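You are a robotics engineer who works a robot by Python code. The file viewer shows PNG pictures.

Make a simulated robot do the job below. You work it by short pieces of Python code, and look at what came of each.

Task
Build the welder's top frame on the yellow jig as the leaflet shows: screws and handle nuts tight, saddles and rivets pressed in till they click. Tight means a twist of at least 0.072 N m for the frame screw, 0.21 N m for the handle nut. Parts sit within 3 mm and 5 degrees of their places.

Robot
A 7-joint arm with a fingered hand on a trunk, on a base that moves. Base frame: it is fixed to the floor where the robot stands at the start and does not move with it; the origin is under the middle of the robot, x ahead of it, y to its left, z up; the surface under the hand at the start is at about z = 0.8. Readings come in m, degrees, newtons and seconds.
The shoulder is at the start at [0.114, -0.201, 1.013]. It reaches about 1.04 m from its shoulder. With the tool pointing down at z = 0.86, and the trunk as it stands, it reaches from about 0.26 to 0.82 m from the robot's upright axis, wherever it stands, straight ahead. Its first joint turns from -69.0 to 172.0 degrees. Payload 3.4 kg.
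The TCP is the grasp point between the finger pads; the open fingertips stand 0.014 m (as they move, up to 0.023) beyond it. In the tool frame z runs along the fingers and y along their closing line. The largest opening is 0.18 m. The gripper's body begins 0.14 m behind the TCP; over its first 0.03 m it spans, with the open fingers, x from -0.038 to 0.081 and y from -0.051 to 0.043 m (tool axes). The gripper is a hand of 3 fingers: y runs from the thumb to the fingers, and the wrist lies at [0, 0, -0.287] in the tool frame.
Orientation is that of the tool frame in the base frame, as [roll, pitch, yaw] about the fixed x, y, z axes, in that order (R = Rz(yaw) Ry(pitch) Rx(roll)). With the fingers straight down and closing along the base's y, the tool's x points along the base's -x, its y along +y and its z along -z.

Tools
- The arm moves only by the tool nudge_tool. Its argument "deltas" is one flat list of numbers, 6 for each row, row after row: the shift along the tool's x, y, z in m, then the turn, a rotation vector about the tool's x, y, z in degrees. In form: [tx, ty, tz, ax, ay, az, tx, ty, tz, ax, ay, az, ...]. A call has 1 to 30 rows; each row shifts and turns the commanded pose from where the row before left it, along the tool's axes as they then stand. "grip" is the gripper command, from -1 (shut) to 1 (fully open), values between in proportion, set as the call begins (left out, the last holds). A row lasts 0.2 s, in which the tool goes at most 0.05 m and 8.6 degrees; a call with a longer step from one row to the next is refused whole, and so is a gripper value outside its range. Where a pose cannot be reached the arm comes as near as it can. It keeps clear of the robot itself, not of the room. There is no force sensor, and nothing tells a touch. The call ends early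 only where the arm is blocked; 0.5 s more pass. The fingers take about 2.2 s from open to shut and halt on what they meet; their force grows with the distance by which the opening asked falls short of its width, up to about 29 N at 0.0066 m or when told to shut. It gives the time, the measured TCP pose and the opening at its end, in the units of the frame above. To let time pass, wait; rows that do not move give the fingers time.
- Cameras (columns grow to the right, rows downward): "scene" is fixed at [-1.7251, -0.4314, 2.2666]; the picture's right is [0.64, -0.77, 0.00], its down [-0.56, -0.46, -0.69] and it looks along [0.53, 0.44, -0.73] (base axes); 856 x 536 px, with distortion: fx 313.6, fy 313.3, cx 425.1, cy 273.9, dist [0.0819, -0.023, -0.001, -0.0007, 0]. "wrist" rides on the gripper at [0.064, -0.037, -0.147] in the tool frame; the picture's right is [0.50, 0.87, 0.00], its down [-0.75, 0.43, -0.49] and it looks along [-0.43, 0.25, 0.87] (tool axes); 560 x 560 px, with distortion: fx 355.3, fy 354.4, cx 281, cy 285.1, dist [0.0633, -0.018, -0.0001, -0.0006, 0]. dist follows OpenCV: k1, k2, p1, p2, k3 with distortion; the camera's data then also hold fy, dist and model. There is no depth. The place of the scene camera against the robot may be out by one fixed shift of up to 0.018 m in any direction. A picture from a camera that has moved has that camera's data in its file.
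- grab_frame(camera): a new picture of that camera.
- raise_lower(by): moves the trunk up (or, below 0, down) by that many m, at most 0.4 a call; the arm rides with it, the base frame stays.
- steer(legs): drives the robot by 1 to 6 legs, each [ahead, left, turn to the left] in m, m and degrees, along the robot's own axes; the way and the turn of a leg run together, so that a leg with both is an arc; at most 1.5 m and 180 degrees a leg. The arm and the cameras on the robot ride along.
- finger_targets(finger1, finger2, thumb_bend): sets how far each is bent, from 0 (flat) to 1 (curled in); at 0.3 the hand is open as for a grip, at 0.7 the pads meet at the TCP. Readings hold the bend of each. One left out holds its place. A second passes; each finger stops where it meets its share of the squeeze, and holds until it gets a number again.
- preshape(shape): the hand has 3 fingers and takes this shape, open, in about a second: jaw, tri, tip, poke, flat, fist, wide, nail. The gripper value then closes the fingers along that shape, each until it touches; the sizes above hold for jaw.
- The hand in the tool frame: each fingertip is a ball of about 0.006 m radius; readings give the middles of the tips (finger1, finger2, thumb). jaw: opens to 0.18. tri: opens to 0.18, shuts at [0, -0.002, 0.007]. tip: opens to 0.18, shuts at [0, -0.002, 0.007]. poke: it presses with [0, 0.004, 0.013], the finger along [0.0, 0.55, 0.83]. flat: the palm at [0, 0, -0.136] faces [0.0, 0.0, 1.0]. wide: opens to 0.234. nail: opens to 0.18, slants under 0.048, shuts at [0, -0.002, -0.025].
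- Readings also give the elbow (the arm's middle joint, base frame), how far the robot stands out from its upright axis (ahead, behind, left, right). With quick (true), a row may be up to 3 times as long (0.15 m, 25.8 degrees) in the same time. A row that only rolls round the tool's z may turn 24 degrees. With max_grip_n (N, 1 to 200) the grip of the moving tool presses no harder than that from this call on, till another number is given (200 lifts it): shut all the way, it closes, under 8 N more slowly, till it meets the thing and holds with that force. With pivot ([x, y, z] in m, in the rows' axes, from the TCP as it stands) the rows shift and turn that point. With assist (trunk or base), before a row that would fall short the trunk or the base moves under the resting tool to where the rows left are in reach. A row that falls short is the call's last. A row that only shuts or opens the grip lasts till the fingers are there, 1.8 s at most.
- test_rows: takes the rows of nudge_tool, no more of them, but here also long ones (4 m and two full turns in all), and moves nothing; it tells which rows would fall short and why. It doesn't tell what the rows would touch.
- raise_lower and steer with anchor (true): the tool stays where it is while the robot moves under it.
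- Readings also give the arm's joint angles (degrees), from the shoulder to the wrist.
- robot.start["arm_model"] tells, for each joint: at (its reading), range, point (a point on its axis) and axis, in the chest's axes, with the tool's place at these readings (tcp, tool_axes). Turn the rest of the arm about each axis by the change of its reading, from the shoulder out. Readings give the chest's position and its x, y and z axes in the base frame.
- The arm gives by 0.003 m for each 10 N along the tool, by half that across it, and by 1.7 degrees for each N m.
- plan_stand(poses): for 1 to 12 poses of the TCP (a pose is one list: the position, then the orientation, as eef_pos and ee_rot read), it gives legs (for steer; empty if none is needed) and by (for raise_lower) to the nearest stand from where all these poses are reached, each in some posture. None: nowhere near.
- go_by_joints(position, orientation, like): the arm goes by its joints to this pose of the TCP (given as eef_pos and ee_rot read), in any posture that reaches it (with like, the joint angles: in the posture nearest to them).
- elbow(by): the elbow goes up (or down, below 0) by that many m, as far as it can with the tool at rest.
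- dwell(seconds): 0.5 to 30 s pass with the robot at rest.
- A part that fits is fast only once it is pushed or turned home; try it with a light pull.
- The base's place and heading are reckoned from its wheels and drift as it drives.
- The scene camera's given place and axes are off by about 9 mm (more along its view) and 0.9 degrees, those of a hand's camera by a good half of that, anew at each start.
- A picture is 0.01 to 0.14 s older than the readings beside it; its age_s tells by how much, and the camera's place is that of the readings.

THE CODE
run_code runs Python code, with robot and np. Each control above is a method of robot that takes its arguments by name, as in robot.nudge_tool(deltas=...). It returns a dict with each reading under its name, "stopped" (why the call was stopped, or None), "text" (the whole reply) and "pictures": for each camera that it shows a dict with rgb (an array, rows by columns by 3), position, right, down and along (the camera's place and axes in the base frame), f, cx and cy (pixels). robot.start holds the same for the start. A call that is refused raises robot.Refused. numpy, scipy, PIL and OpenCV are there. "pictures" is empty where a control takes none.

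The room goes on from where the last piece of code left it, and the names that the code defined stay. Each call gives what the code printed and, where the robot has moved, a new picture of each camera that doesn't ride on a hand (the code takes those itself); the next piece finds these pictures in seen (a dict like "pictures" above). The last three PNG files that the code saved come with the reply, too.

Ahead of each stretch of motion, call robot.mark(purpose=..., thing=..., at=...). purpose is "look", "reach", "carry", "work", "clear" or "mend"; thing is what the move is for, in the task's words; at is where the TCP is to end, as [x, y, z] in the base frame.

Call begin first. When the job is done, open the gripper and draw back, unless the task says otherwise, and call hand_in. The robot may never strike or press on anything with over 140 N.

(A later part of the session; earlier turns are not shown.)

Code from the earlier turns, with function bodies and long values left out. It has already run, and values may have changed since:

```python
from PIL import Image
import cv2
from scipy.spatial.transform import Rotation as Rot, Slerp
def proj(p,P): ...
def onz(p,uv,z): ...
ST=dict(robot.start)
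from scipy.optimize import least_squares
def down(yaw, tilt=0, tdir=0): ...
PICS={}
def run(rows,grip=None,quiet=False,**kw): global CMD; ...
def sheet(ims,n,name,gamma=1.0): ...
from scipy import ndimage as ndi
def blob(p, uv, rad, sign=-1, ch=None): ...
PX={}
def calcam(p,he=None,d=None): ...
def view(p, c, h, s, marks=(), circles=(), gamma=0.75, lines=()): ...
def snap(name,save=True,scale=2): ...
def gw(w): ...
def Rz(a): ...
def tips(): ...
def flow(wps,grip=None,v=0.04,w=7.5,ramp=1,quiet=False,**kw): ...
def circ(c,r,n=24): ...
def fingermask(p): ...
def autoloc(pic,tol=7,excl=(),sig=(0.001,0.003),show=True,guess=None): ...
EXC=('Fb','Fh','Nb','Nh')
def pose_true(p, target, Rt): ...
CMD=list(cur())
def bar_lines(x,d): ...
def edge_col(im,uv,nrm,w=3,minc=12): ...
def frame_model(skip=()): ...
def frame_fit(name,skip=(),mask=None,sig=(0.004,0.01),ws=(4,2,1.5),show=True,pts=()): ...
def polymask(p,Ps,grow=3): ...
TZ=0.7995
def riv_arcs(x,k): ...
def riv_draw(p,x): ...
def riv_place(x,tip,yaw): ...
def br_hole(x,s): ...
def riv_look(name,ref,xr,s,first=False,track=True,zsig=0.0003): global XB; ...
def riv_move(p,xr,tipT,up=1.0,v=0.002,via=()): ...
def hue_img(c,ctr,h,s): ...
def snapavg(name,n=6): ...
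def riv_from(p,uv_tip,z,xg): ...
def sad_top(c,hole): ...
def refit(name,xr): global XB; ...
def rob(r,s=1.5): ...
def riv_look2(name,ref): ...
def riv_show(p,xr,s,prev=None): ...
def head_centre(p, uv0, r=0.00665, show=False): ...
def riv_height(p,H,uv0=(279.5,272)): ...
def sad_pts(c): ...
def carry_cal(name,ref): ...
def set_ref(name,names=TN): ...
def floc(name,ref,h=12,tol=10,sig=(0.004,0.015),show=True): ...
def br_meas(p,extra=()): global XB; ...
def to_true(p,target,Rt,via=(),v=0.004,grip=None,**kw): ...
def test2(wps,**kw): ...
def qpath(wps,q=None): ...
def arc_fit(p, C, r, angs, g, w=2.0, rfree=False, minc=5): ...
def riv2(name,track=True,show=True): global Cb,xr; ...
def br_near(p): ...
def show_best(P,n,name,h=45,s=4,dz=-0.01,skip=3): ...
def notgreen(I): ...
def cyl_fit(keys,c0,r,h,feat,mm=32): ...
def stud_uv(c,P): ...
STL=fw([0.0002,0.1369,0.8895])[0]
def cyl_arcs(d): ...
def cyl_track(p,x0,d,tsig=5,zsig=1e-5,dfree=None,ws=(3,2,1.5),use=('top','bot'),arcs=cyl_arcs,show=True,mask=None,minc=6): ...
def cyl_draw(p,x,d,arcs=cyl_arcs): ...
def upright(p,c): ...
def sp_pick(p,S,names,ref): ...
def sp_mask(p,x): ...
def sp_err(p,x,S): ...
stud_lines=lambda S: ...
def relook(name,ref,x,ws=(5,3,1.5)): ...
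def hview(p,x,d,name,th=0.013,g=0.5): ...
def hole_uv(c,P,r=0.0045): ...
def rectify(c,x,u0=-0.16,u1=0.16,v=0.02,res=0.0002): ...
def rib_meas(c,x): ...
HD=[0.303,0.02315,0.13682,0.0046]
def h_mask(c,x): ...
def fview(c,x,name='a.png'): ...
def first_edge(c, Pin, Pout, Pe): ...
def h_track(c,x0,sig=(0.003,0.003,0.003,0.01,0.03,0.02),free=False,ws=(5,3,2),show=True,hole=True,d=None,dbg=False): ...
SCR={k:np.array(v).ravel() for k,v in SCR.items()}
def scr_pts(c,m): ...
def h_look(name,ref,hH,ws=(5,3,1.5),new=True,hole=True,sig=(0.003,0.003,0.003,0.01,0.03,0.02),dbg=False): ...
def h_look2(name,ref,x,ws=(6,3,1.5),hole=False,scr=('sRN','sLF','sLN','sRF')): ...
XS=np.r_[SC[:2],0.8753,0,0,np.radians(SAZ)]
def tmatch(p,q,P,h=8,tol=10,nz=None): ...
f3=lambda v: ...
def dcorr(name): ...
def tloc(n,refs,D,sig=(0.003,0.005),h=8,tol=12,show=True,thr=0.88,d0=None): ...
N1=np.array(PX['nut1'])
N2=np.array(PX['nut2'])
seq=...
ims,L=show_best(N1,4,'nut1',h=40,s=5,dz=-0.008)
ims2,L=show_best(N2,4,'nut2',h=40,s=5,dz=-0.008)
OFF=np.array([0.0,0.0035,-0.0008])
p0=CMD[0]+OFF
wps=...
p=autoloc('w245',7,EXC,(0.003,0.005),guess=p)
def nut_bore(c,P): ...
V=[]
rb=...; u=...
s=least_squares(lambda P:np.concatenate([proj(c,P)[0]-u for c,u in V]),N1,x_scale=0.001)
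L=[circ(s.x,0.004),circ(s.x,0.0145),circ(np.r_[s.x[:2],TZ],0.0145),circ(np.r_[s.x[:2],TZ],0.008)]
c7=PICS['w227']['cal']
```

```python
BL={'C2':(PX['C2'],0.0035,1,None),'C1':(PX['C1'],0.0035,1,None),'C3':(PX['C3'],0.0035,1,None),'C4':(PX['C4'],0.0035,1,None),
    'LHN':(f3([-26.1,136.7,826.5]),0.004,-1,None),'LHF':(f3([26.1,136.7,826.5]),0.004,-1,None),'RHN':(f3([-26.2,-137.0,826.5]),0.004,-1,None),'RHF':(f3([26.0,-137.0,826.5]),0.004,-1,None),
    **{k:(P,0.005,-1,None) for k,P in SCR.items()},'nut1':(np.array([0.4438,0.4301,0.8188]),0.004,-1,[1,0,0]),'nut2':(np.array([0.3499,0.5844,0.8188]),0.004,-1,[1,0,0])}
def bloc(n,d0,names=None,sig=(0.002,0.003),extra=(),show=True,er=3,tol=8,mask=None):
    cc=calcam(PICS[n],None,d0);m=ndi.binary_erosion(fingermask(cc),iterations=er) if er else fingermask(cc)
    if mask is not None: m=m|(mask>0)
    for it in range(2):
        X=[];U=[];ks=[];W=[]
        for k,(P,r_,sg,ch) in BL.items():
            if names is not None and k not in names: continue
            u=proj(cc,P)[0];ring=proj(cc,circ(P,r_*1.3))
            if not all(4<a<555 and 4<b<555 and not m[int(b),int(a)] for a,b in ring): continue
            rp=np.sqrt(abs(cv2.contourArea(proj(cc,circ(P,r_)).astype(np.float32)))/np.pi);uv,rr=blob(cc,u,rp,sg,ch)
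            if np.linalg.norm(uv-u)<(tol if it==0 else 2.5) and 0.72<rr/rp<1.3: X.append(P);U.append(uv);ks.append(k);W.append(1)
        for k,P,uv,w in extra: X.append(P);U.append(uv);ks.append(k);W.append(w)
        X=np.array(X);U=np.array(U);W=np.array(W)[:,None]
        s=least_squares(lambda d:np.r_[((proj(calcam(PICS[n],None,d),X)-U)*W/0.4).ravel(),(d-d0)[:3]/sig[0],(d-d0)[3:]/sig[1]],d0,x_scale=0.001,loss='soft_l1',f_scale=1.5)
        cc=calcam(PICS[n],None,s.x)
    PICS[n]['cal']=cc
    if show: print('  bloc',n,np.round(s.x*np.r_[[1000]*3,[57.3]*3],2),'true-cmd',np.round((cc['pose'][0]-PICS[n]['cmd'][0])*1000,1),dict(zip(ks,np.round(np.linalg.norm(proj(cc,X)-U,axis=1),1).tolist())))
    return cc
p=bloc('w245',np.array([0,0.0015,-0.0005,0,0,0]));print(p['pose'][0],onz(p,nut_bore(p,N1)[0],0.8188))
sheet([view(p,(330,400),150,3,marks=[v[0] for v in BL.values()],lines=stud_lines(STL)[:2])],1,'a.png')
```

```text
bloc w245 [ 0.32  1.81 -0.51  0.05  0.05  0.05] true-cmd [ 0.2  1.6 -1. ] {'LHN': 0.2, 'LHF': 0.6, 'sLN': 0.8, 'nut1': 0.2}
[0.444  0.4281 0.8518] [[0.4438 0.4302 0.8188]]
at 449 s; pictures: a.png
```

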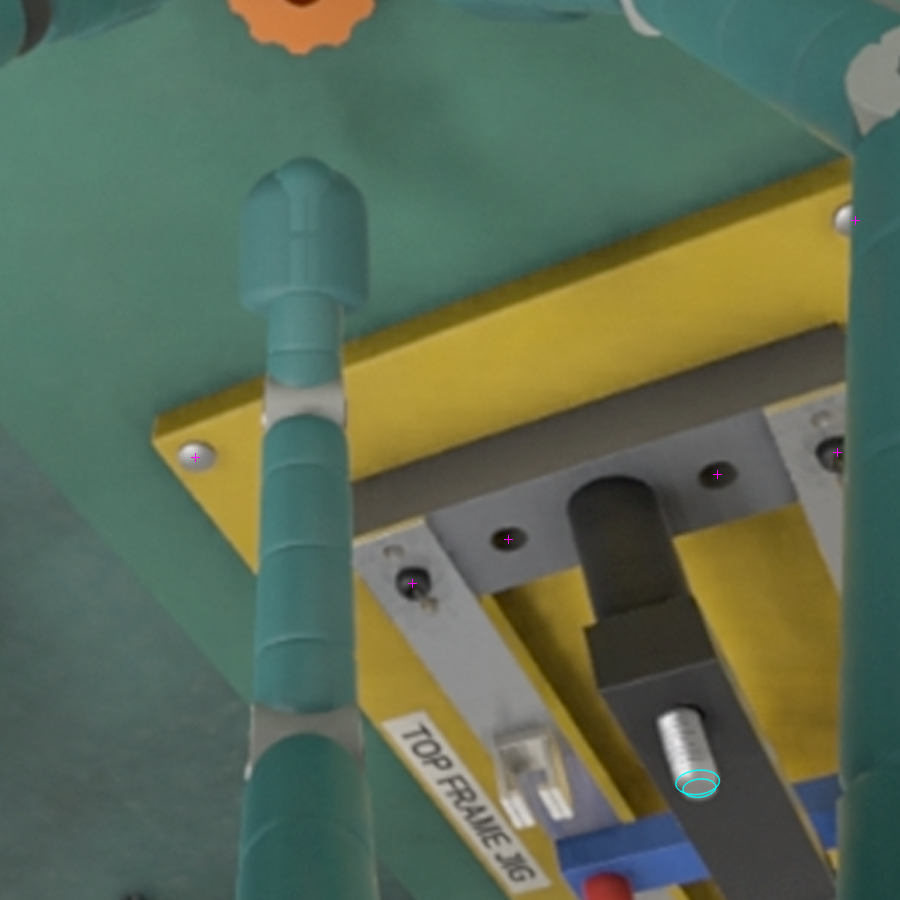

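```python
G=np.array([0.4438,0.4302,0.8205]);pc,Rc=pose_true(p,G,p['pose'][1])
flow([(pc+[0,0,0.012],Rc,0.012),(pc,Rc,0.006)],ramp=1,quiet=True)
p=snap('w246',False);p=bloc('w246',dcorr('w245'));print(p['pose'][0]-G)
u,rb=nut_bore(p,N1);Pn=onz(p,u,0.8188)[0];print(p['pose'][1].T@(Pn-p['pose'][0])*1000,rb)
sheet([view(p,(280,280),280,1.5,marks=[v[0] for v in BL.values()],lines=stud_lines(STL)[:2]+[circ(Pn,0.0145)])],1,'a.png')
```

```text
w246 pose [0.4445 0.4294 0.8193] yaw 219.61 tilt [-0.13  0.05] | meas-cmd [ 0.9  0.8 -2.2] [ 0.05  0.13 -0.39]
  bloc w246 [0.21 0.68 0.21 0.11 0.07 0.08] true-cmd [ 1.1  1.5 -2. ] {'LHN': 0.3, 'LHF': 0.5, 'sLN': 0.9, 'nut1': 0.2}
[ 0.0009 -0.0001 -0.001 ]
[-0.5722 -0.672   0.7205] 4.202898677693195
at 451 s; pictures: scene, a.png
```

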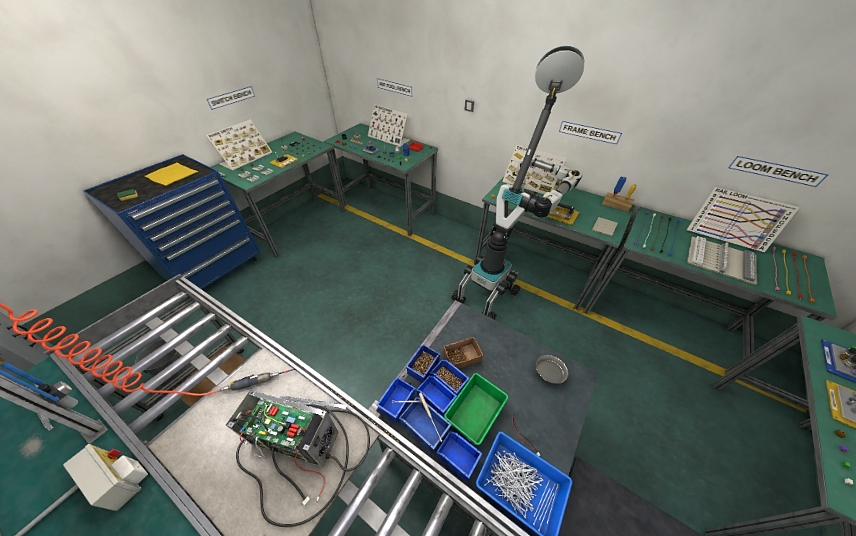

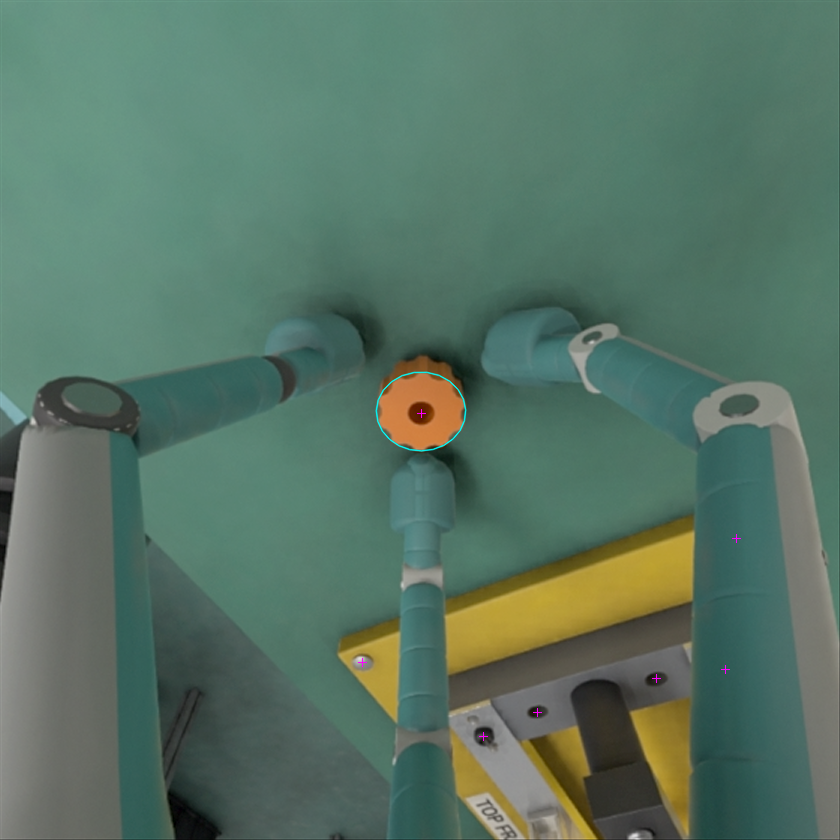

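```python
run([[0]*6],grip=gw(0.015),max_grip_n=7);tips()
p=snap('w247',False);p=bloc('w247',dcorr('w246'),names=['LHN','LHF','sLN'],sig=(0.001,0.002))
u,rb=nut_bore(p,N1);Pn=onz(p,u,0.8188)[0];print(p['pose'][1].T@(Pn-p['pose'][0])*1000,rb)
sheet([view(p,tuple(u),70,6,lines=[circ(Pn,0.0145),circ(Pn,0.0042)]),view(PICS['w246']['cal'],tuple(u),70,6)],2,'a.png')
```

```text
t 452.4 pos [0.4458, 0.4297, 0.8195] rot [179.9, 0.2, 39.7] w 0.0261 q [116.1, 8.6, -81.7, 109.2, -80.2, 96.8, -28.0] stop None
   meas-cmd mm [ 2.2  1.1 -2. ] deg [-0.2   0.09 -0.3 ]
   tips [[16.0, 8.7, 5.7], [-16.7, 8.5, 7.0], [-0.6, -17.9, 6.9]] bend [0.65, 0.65, 0.64] w 0.0261
w247 pose [0.4445 0.4294 0.8192] yaw 219.61 tilt [-0.12  0.05] | meas-cmd [ 0.9  0.8 -2.3] [ 0.05  0.12 -0.39]
  bloc w247 [0.08 0.96 0.37 0.1  0.06 0.06] true-cmd [ 1.   1.8 -2. ] {'LHN': 0.6, 'sLN': 0.6}
[-0.3696  0.2559  0.774 ] 4.208012976112862
at 452 s; pictures: scene, a.png
```

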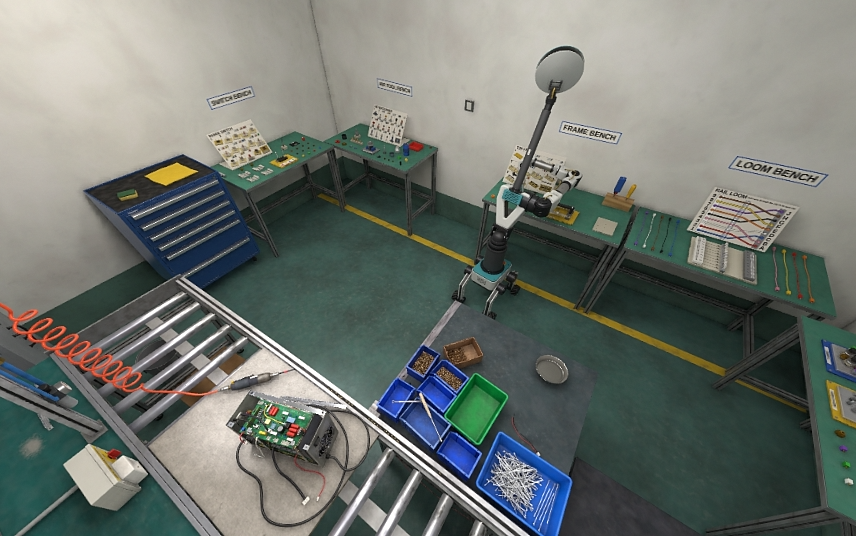

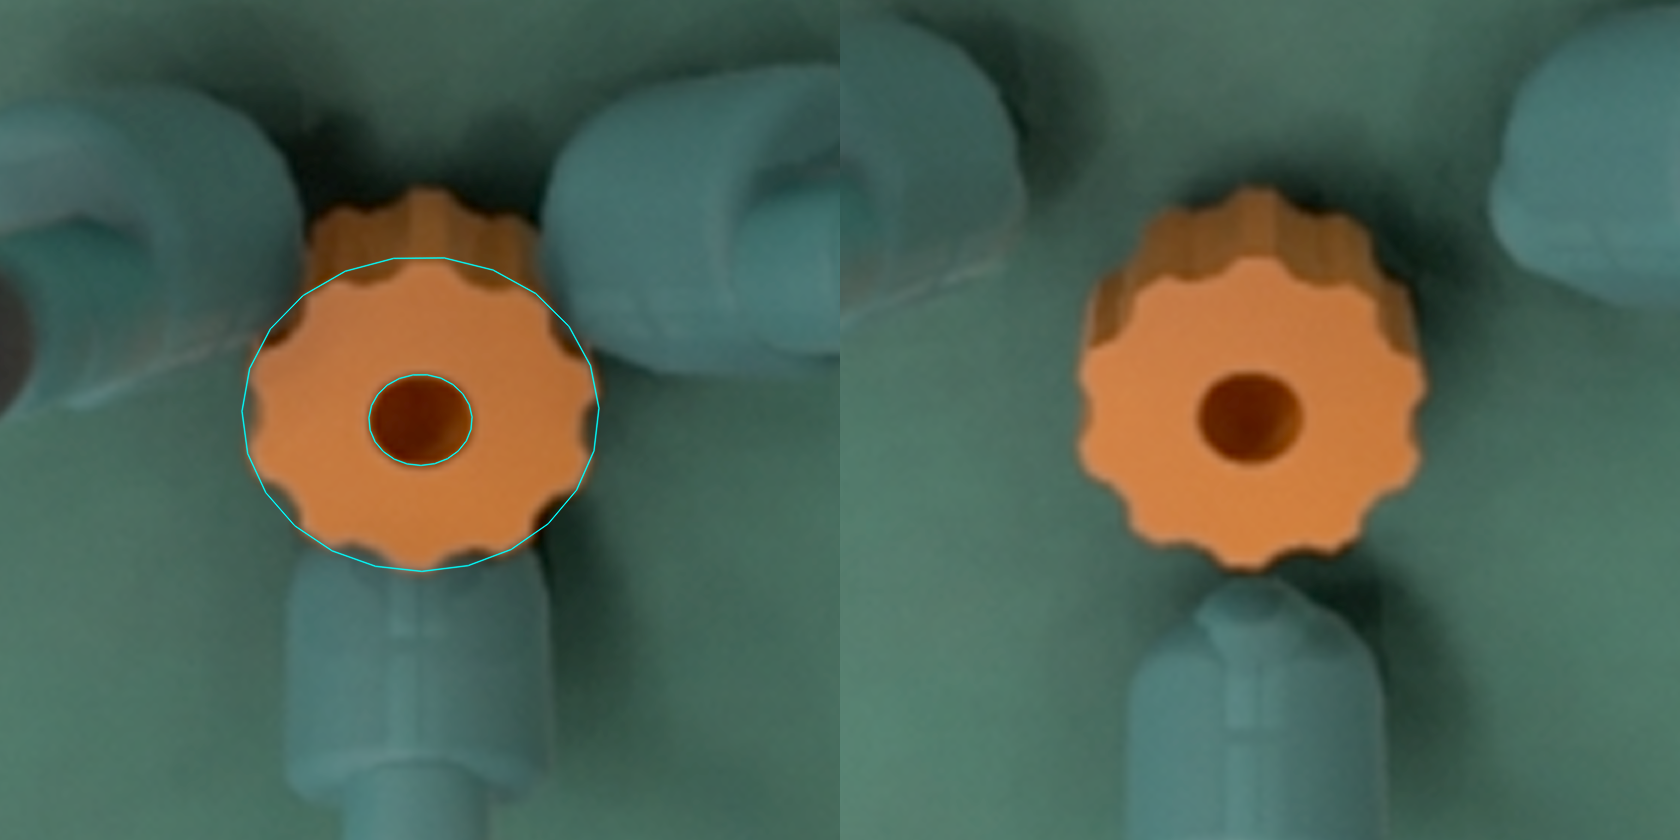

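```python
def nut_R(x): return Rot.from_rotvec([x[3],x[4],0]).as_matrix()@Rz(np.degrees(x[5]))
NP=dict(R=0.0145,g=0.00145,h=0.0142,rb=0.0042,fl=0.22)
def nut_prof(t,NP=NP):
    s=np.abs(((t*10/(2*np.pi))+0.5)%1-0.5)*2   # 0 at rib, 1 at groove's middle
    q=np.clip((s-NP['fl'])/(1-NP['fl']),0,1);return NP['R']-NP['g']*(1-(1-q)**2)
def nut_ring(x,dz,t,r=None,NP=NP):
    # x: centre of the top face (world), tilt x,y, spin
    r=nut_prof(t,NP) if r is None else r
    return x[:3]+np.c_[r*np.cos(t),r*np.sin(t),0*t-dz]@nut_R(x).T
def nut_phase(c,x):
    t=np.linspace(0,2*np.pi,360,endpoint=False);x=np.r_[x[:5],0];u=proj(c,nut_ring(x,0,t,r=0.0138+0*t));im=c['rgb'].astype(float)
    v=ndi.map_coordinates(im[...,0],[u[:,1],u[:,0]],order=1);return np.angle((v*np.exp(10j*t)).sum())/10
def nut_track(c,x0,sig=(0.002,0.002,0.002,0.05,0.05,0.2),free=False,show=True,bore=True,bottom=True,ws=(3,2,1.5),phase=True):
    x=np.array(x0,float);N=dict(NP)
    if bore:
        u,rb=nut_bore(c,x[:3]);x[:3]=onz(c,u,x[2])[0]
    if phase:
        ph=nut_phase(c,x);x[5]+=((ph-x[5]+np.pi/10)%(np.pi/5))-np.pi/10
    x0=np.r_[x0[:5],x[5]];im=c['rgb'].astype(float);red=np.repeat(im[...,:1],3,2);rg=np.repeat((im[...,0]-im[...,1])[...,None],3,2)
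    for w in ws:
        t=np.linspace(0,2*np.pi,160,endpoint=False);tb=np.linspace(0,2*np.pi,32,endpoint=False)
        dcam=nut_R(x).T@(c['position']-x[:3]);ca=np.arctan2(dcam[1],dcam[0]);tl=ca+np.radians(np.linspace(-42,42,40))
        parts=[('top',lambda x,N,dt=0:nut_ring(x,0,t+dt,NP=N),red)]
        if bore: parts.append(('bore',lambda x,N,dt=0:nut_ring(x,0,tb+dt,r=N['rb']+0*tb),red))
        if bottom: parts.append(('bot',lambda x,N,dt=0:nut_ring(x,N['h'],tl+dt,NP=N),rg))
        M=[]
        for nm,fn,I in parts:
            u=proj(c,fn(x,N));tt=proj(c,fn(x,N,0.02))-proj(c,fn(x,N,-0.02));n=np.c_[tt[:,1],-tt[:,0]];n/=np.linalg.norm(n,axis=1)[:,None]
            e,ok=edge_col(I,u,n,w,14);M.append((nm,fn,e,n,ok))
        keys=['R','g','h','rb','fl']
        def f(y,parts=False):
            N2=dict(zip(keys,y[6:])) if free else N
            r=[((proj(c,fn(y[:6],N2))-e)*n).sum(1)[ok] for nm,fn,e,n,ok in M]
            if parts: return r
            return np.r_[np.concatenate(r)/0.35,(y[:6]-x0)/np.array(sig)]
        s=least_squares(f,np.r_[x,[N[k] for k in keys]] if free else x,x_scale=np.r_[[0.001]*3,[0.05]*3,[0.001]*4,0.3][:11 if free else 6],loss='soft_l1',f_scale=1.0);x=s.x[:6]
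        if free: N=dict(zip(keys,s.x[6:]))
    r=f(s.x,True);a,R=c['pose']
    if show: print('  nut top',x[:3],'tilt',np.round(np.degrees(nut_R(x)[:2,2]),2),'spin %.1f'%np.degrees(x[5]),'| in hand',np.round(R.T@(x[:3]-a)*1000,2),np.round(np.degrees((R.T@nut_R(x))[:2,2]),2),{m[0]:(len(v),round(float(v.std()),2)) for m,v in zip(M,r)},{k:round(float(v)*1000,2) for k,v in N.items()} if free else '')
    return (x,N) if free else x
def nut_lines(x):
    t=np.linspace(0,2*np.pi,200);return [nut_ring(x,0,t),nut_ring(x,0,t,r=NP['rb']+0*t),nut_ring(x,NP['h'],t)]
xs=[]
for n in ('w245','w246','w247'):
    c=PICS[n]['cal'];xn,N_=nut_track(c,np.r_[N1[:2],0.8188,0,0,0],sig=(0.002,0.002,1e-5,1e-4,1e-4,0.2),free=True);xs.append(xn)
    if n=='w246': NP.update(N_)
for n in ('w245','w246','w247'):
    c=PICS[n]['cal'];xn=nut_track(c,np.r_[N1[:2],0.8188,0,0,0])
sheet([view(PICS[n]['cal'],tuple(proj(PICS[n]['cal'],x_[:3])[0]),45,9,lines=nut_lines(x_)) for n,x_ in (('w246',xs[1]),('w247',xn))],2,'a.png')
```

```text
nut top [0.4438 0.4301 0.8188] tilt [-0. -0.] spin -4.4 | in hand [ 1.2  -1.54 32.97] [-0.09 -0.1 ] {'top': (160, 0.18), 'bore': (32, 0.1), 'bot': (40, 0.13)} {'R': 14.25, 'g': 1.39, 'h': 13.99, 'rb': 4.23, 'fl': 300.1}
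  nut top [0.4439 0.4301 0.8188] tilt [-0. -0.] spin -4.5 | in hand [-0.61 -0.54  0.72] [-0.05 -0.25] {'top': (160, 0.15), 'bore': (32, 0.07), 'bot': (40, 0.21)} {'R': 14.25, 'g': 1.39, 'h': 14.25, 'rb': 4.26, 'fl': 305.61}
  nut top [0.4445 0.4298 0.8188] tilt [-0. -0.] spin -4.6 | in hand [-0.44  0.38  0.77] [-0.04 -0.23] {'top': (160, 0.23), 'bore': (32, 0.07), 'bot': (40, 0.28)} {'R': 14.31, 'g': 1.42, 'h': 14.85, 'rb': 4.26, 'fl': 303.02}
  nut top [0.4438 0.43   0.8185] tilt [0.07 0.13] spin -4.4 | in hand [ 1.08 -1.46 33.29] [ 0.04 -0.16] {'top': (160, 0.18), 'bore': (32, 0.1), 'bot': (40, 0.13)} 
  nut top [0.4439 0.4301 0.8188] tilt [-0.21 -0.11] spin -4.5 | in hand [-0.6  -0.55  0.68] [-0.28 -0.3 ] {'top': (160, 0.14), 'bore': (32, 0.07), 'bot': (40, 0.21)} 
  nut top [0.4447 0.4304 0.82  ] tilt [-0.63 -1.04] spin -4.6 | in hand [ 0.1   0.05 -0.45] [-1.2   0.16] {'top': (160, 0.17), 'bore': (32, 0.09), 'bot': (40, 0.29)}
at 452 s; pictures: a.png
```

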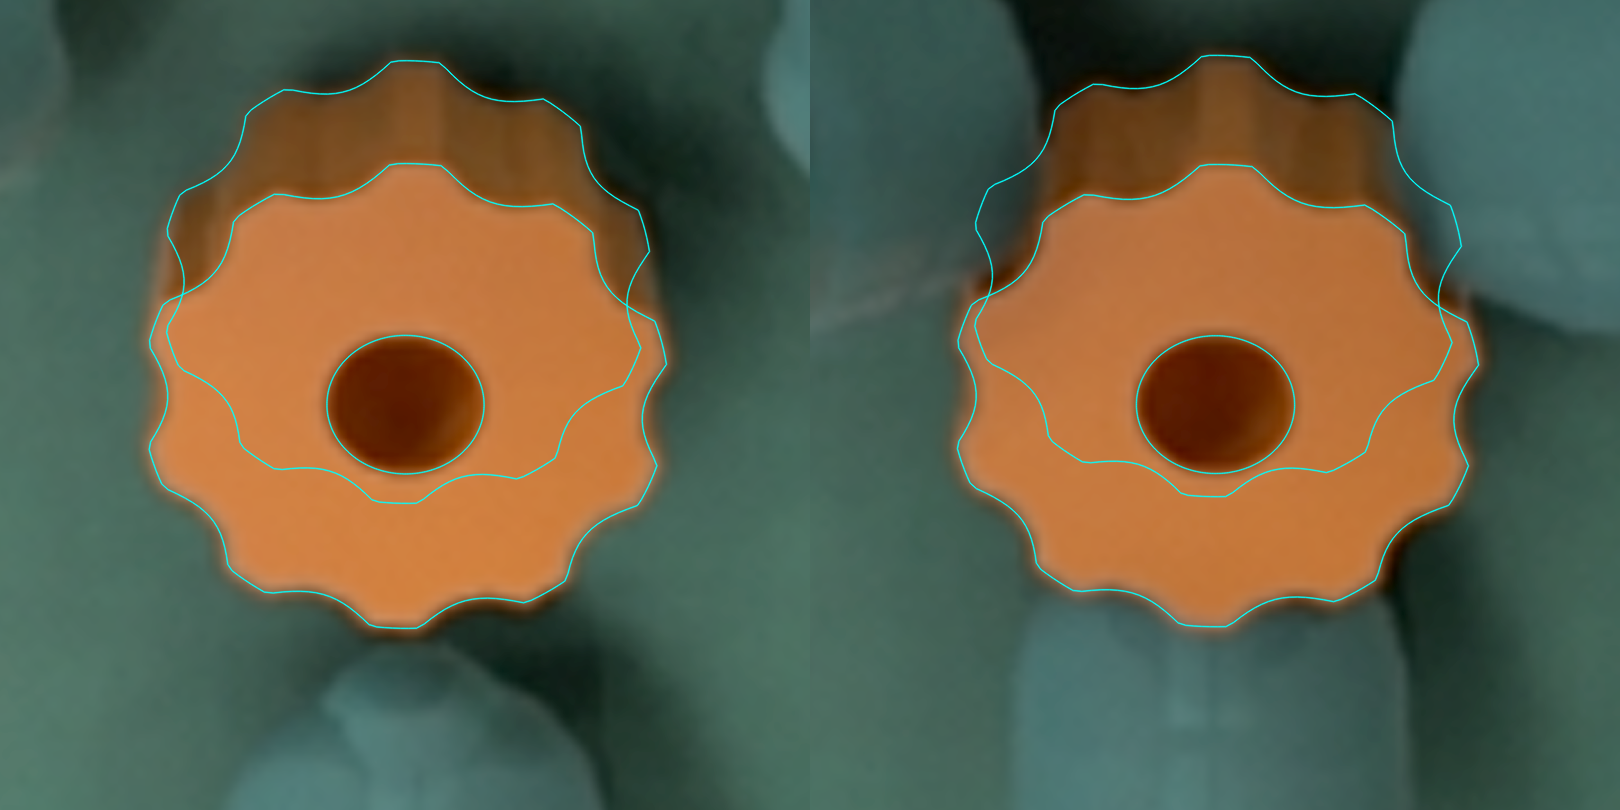

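```python
def nut_in(c,x):
    a,R=c['pose'];return R.T@(x[:3]-a),R.T@nut_R(x)
def nut_x(P,Rn):
    z=Rn[:,2];ax=np.cross([0,0,1],z);rv=ax/(np.linalg.norm(ax)+1e-12)*np.arcsin(min(1,np.linalg.norm(ax)));Q=Rot.from_rotvec(rv).as_matrix().T@Rn
    return np.r_[P,rv[:2],np.arctan2(Q[1,0],Q[0,0])]
def nut_from(c,h):
    a,R=c['pose'];return nut_x(a+R@h[0],R@h[1])
hN=nut_in(PICS['w247']['cal'],xn)
robot.mark(purpose='carry',thing='handle nut',at=[float(STL[0]),float(STL[1]),0.907])
p0=CMD[0]+OFF;Y0=344
H=np.r_[STL[:2]+0.016*np.array([np.cos(np.radians(Y0+30)),np.sin(np.radians(Y0+30))]),0.917]
wps=[(p0+[0,0,0.012],CMD[1],0.008),(p0+[0.005,-0.01,0.05],down(240),0.02),(np.r_[0.468,0.36,0.915],down(285)),(H+[0,0.012,0.002],down(Y0-12)),(H,down(Y0),0.01)]
r=test2(wps);print(r['text'])
```

```text
18 every row is in reach
every row is in reach
fingertips at the last pose, as now bent (base frame): [[0.471, 0.294, 0.91], [0.502, 0.285, 0.909], [0.479, 0.264, 0.909]]
at 452 s; pictures: scene
```

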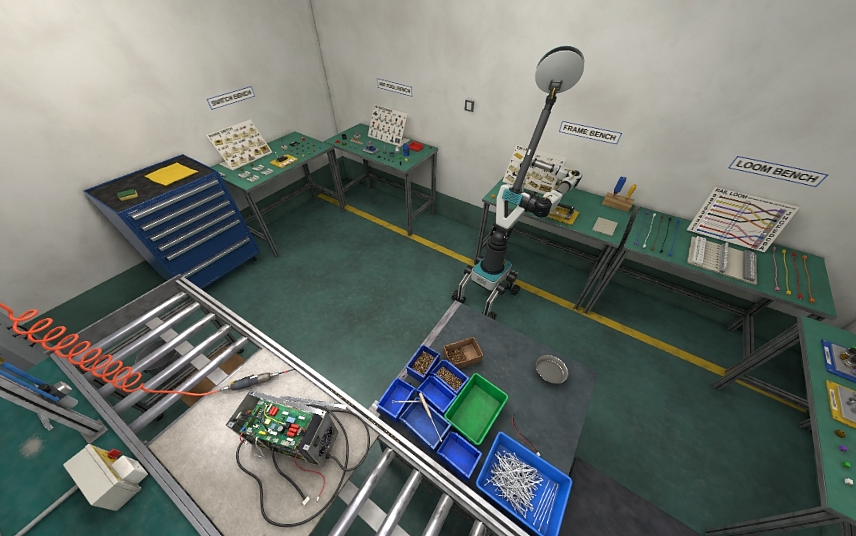

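```python
flow(wps,w=8.4);tips()
p=snap('w248');print(ST["joints allow a turn about the tool's z of"])
```

```text
t 456.6 pos [0.4841, 0.2806, 0.917] rot [-179.7, 0.2, 163.9] w 0.0263 q [123.5, 31.6, -74.8, 113.9, -69.2, 105.6, -167.3] stop None
   meas-cmd mm [ 0.5  0.4 -0.8] deg [-0.34 -0.11 -0.1 ]
   tips [[16.0, 8.7, 5.7], [-15.7, 8.5, 6.7], [-0.6, -17.9, 6.9]] bend [0.65, 0.65, 0.64] w 0.0263
w248 pose [0.4848 0.281  0.9159] yaw -16.04 tilt [ 0.06 -0.51] | meas-cmd [ 1.1  0.7 -1.9] [-0.51 -0.06 -0.04]
[360.0, 0.0]
at 457 s; pictures: scene, w248.png
```

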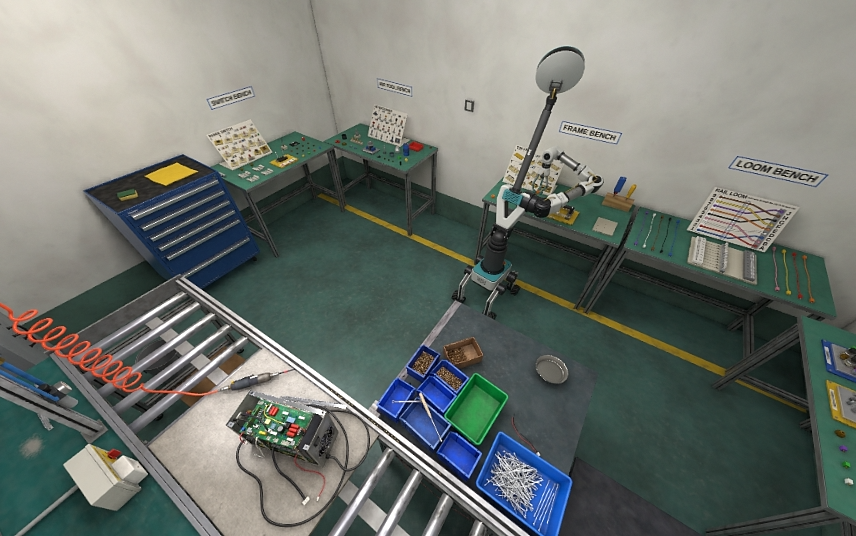

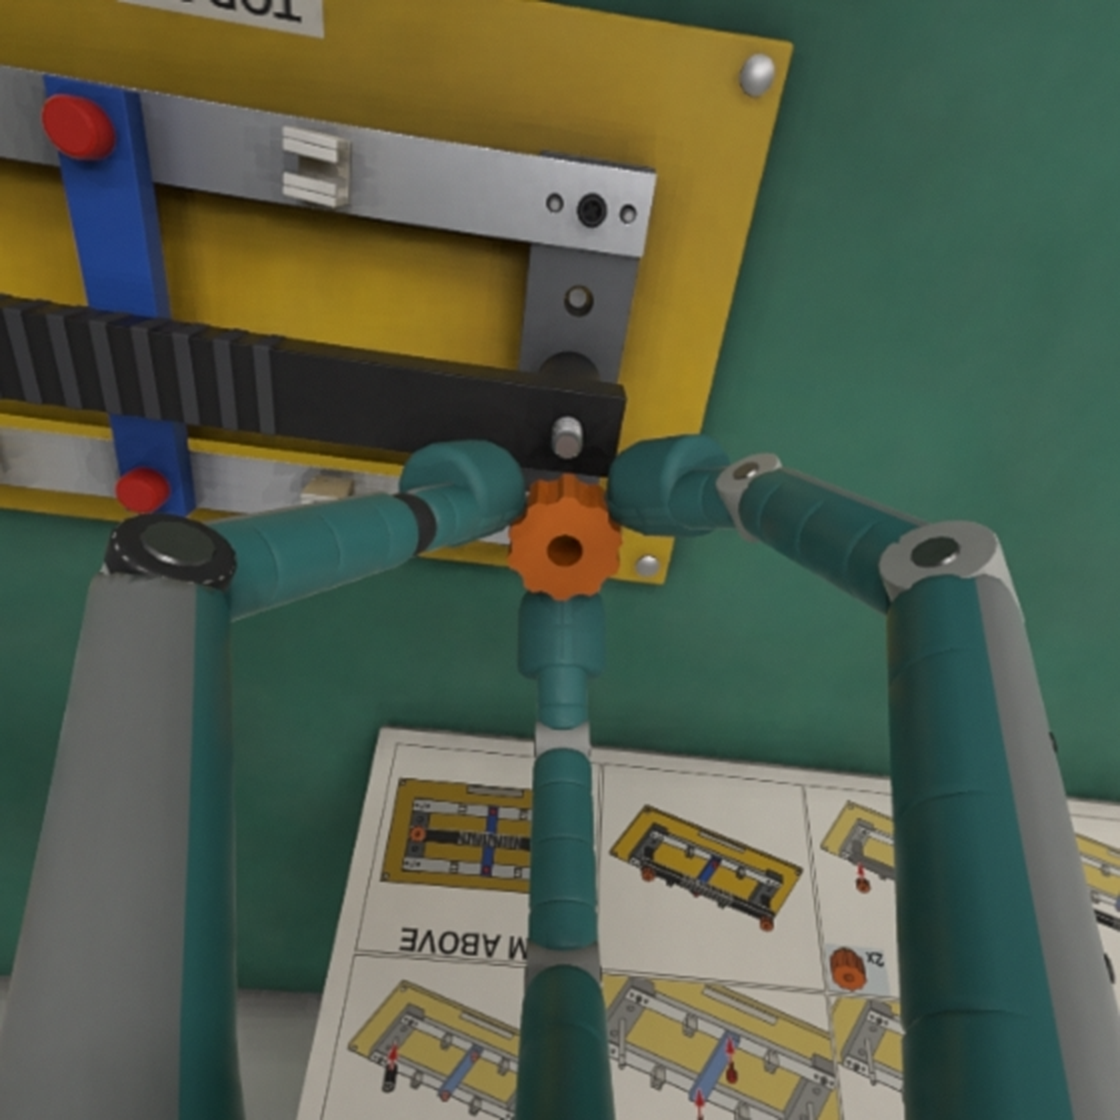

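```python
d0=np.array([0,0.002,0,0,0,0]);c=calcam(PICS['w248'],None,d0)
def cblob(c,P,r_,ch,sg=1):
    u=proj(c,P)[0];rp=np.sqrt(abs(cv2.contourArea(proj(c,circ(P,r_)).astype(np.float32)))/np.pi);uv,rr=blob(c,u,rp,sg,ch);return uv,rr/rp
ex=[]
for k in ('C1','C2'):
    uv,q_=cblob(c,PX[k],0.0045,[-0.3,-0.3,1]);print(k,uv-proj(c,PX[k])[0],q_);ex.append((k,PX[k],uv,1))
c=bloc('w248',d0,names=['sLN'],extra=ex,sig=(0.003,0.004))
xn=nut_track(c,nut_from(c,hN));hN=nut_in(c,xn)
c=frame_fit('w248',skip=('Ne','Fe','LHN','LHF'),mask=h_mask(c,XS)|polymask(c,[np.vstack(nut_lines(xn))],3),ws=(2,1.5),pts=[(P,uv,1.0) for k,P,uv,w in ex]+[(SCR['sLN'],cblob(c,SCR['sLN'],0.005,None,-1)[0],2.0)])
xn=nut_track(c,nut_from(c,hN));hN=nut_in(c,xn)
L=stud_lines(STL)[:2]+[circ(np.r_[STL[:2],0.8758],0.004)]+nut_lines(xn)+bar_lines(XS+[0,0,0.0005,0,0,0],HD)+[M[1] for M in frame_model(('Ne','Fe'))]+[circ(SCR['sLN'],0.005)]
sheet([view(c,(283,245),55,8,lines=L,gamma=0.7),view(c,(200,150),150,2.93,lines=L,gamma=0.7)],2,'a.png')
Image.fromarray(c['rgb'][350:560,160:480][::-1,::-1]).resize((1600,1050),Image.LANCZOS).save('b.png')
```

```text
C1 [-0.0428 -0.1188] 1.0738291414577048
C2 [-0.1005  0.1641] 1.0243994377293104
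  bloc w248 [-0.39  2.19  0.04 -0.04 -0.12 -0.05] true-cmd [ 0.7  2.9 -1.8] {'sLN': 0.4, 'C1': 0.2, 'C2': 0.2}
  nut top [0.4843 0.2831 0.9157] tilt [-0.22  0.28] spin 118.0 | in hand [ 0.03 -0.1   0.28] [-0.04 -0.27] {'top': (157, 0.39), 'bore': (32, 0.09), 'bot': (40, 0.2)} 
  frame w248 [-0.29  2.59  0.02 -0.17 -0.15 -0.09] true-cmd [ 0.8  3.3 -1.9] No:36/0.19 Ni:31/0.20 Fi:20/0.30 Fo:9/0.29 Lb:7/0.33 Lo:7/0.28
  nut top [0.4844 0.2835 0.9157] tilt [-0.25  0.41] spin 118.0 | in hand [ 0.03 -0.1   0.29] [-0.03 -0.27] {'top': (157, 0.39), 'bore': (32, 0.09), 'bot': (40, 0.2)}
at 457 s; pictures: a.png, b.png
```

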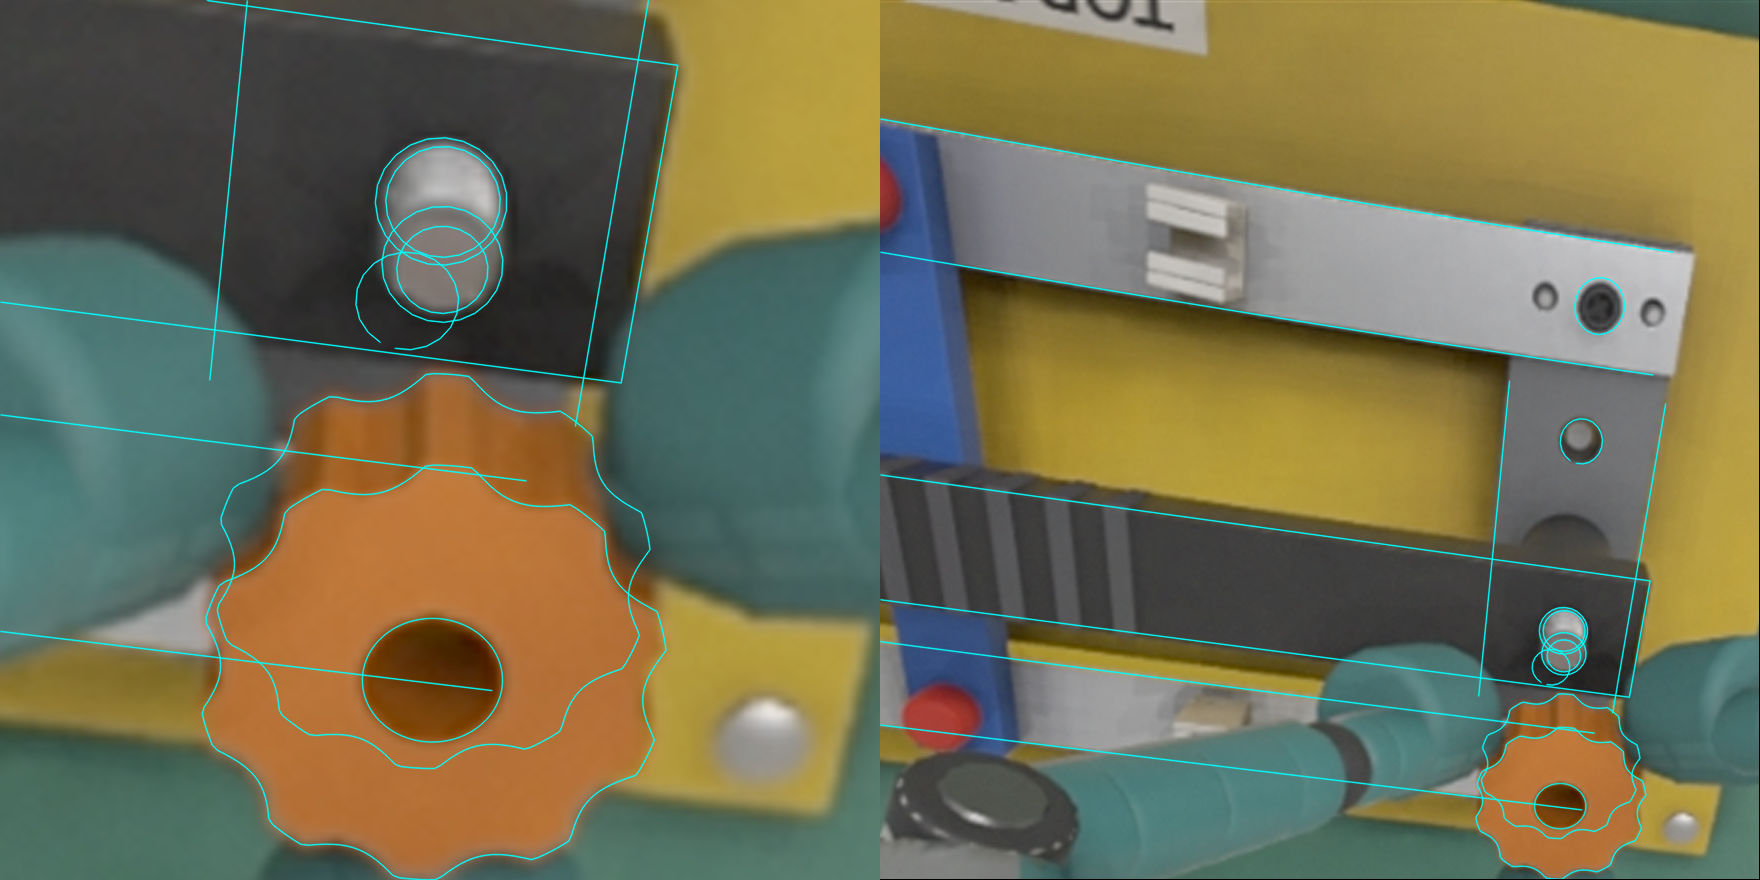

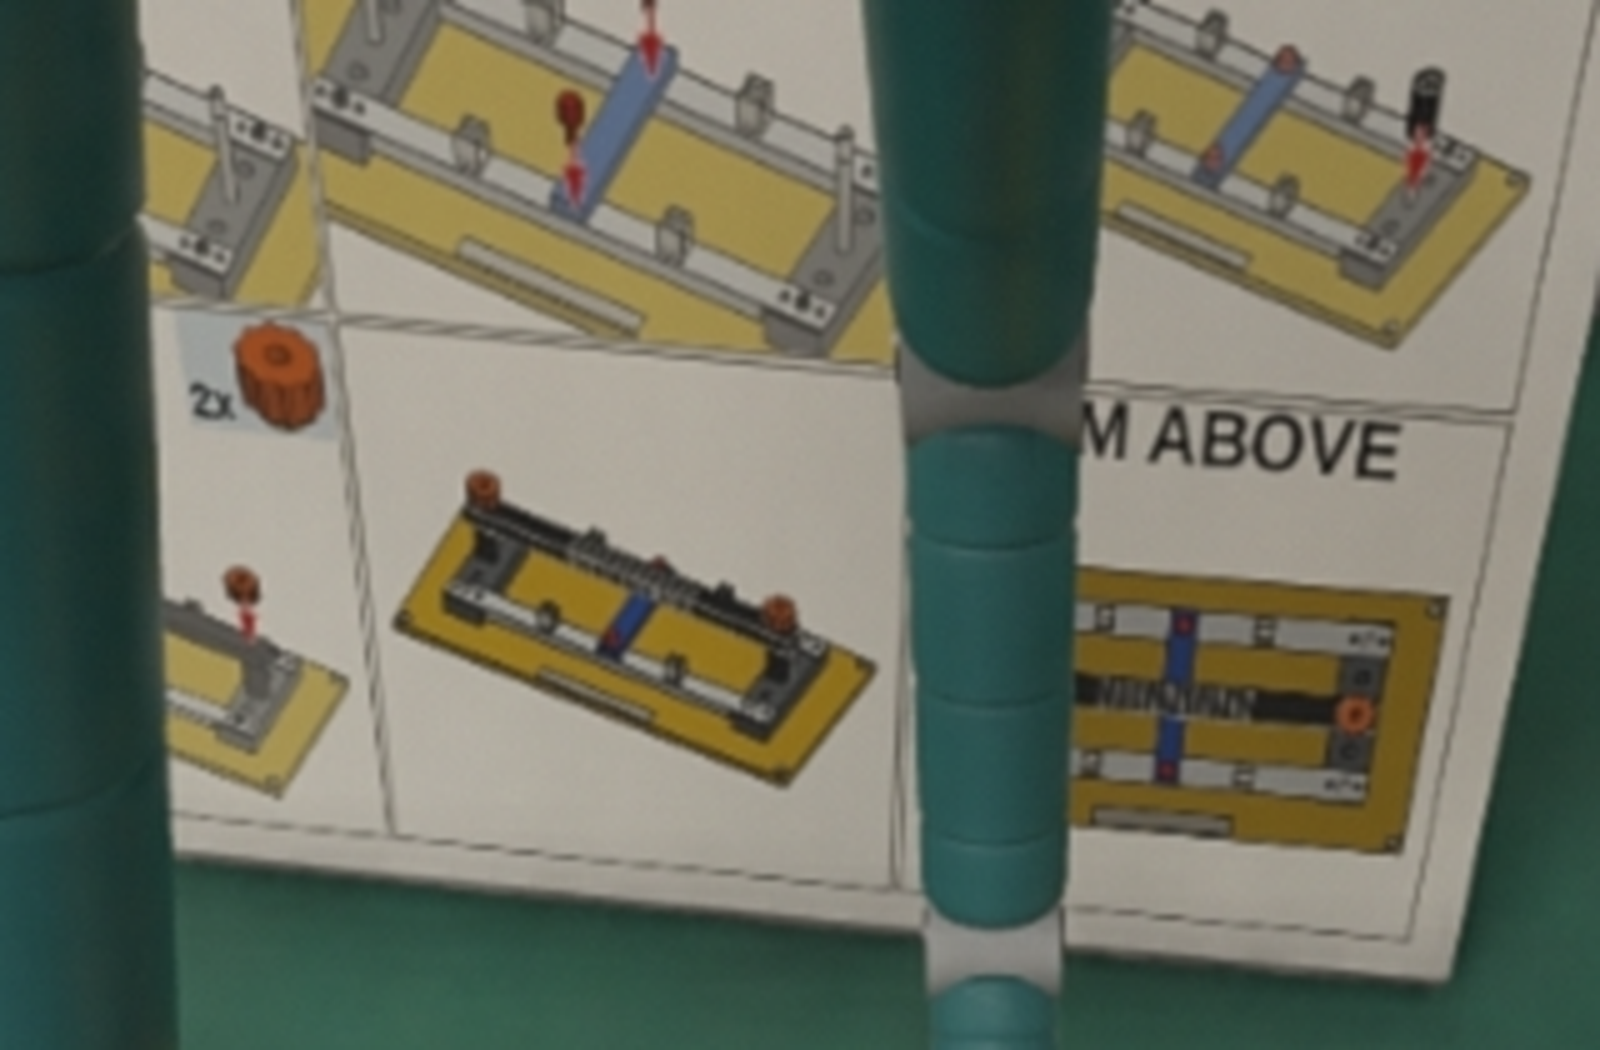

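```python
NH=0.0193
LP={'sLN':SCR['sLN'],'sLF':SCR['sLF'],'C1':PX['C1'],'C2':PX['C2'],'LHN':BL['LHN'][0],'LHF':BL['LHF'][0],'cLN':f3([-62,154,828.4]),'cLF':f3([62,154,828.4]),'pLN':f3([-52.3,125.8,828.4]),'pLF':f3([52.1,125.8,828.4]),'tNd':PX['tNd'],'tFd':PX['tFd'],'rivN':f3([-52.2,0,846]),'rivF':f3([52.2,0,846]),'T3':f3([-88,48,809]),'J2':f3([-99,187,809])}
def nut_err(x,S):
    Rn=nut_R(x);b=x[:3]-Rn[:,2]*NH;print('  nut bottom - stud top',np.round((b-S)*1000,2),'tilt',np.round(np.degrees(Rn[:2,2]),2));return b-S
def nut_look(name,refs,h,S,D,bore=True,new=True,thr=0.9,d0=None,**kw):
    if new: snap(name,False)
    c=tloc(name,refs,D,thr=thr,d0=d0);x=nut_track(c,nut_from(c,h),bore=bore,**kw);e=nut_err(x,S)
    print('  hand - stud',np.round((c['pose'][0]-S)*1000,2),'tool tilt',np.round(np.degrees(-c['pose'][1][:2,2]),2))
    return c,x,nut_in(c,x),e
def nview(c,x,S,name='a.png'):
    L=nut_lines(x);sheet([view(c,tuple(proj(c,x[:3]-[0,0,0.008])[0]),55,7,lines=L+stud_lines(S)[:1],gamma=0.7),view(c,tuple(proj(c,x[:3]-[0,0,0.008])[0]),55,7,gamma=0.6)],2,name)
e=nut_err(xn,STL)
flow([(CMD[0]+OFF-e+[0,0,0.0045],CMD[1],0.008),(CMD[0]+OFF-e+[0,0,0.002],CMD[1],0.003)],ramp=1,quiet=True)
c,xn,hN,e=nut_look('w249','w248',hN,STL,LP);nview(c,xn,STL)
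```

```text
nut bottom - stud top [16.4   3.48  6.86] tilt [-0.25  0.41]
w249 pose [0.4686 0.2779 0.9113] yaw -16.14 tilt [-0.04 -0.44] | meas-cmd [ 1.4  1.2 -1.6] [-0.44  0.04 -0.14]
  tloc w249 [ 0.22  2.54 -0.76 -0.01 -0.2  -0.01] true-cmd [ 1.6  3.7 -2.4] {'sLN': 0.1, 'C1': 0.4, 'C2': 0.2, 'LHN': 0.4, 'cLN': 0.1, 'pLN': 0.3, 'tNd': 1.7, 'J2': 0.2}
  nut top [0.4683 0.2808 0.9104] tilt [-0.79  1.38] spin 119.8 | in hand [0.63 0.1  0.18] [0.87 0.72] {'top': (149, 0.61), 'bore': (32, 0.08), 'bot': (40, 0.21)} 
  nut bottom - stud top [0.44 0.42 1.58] tilt [-0.79  1.38]
  hand - stud [ 0.75  0.61 21.06] tool tilt [-0.15  0.45]
at 458 s; pictures: scene, a.png
```

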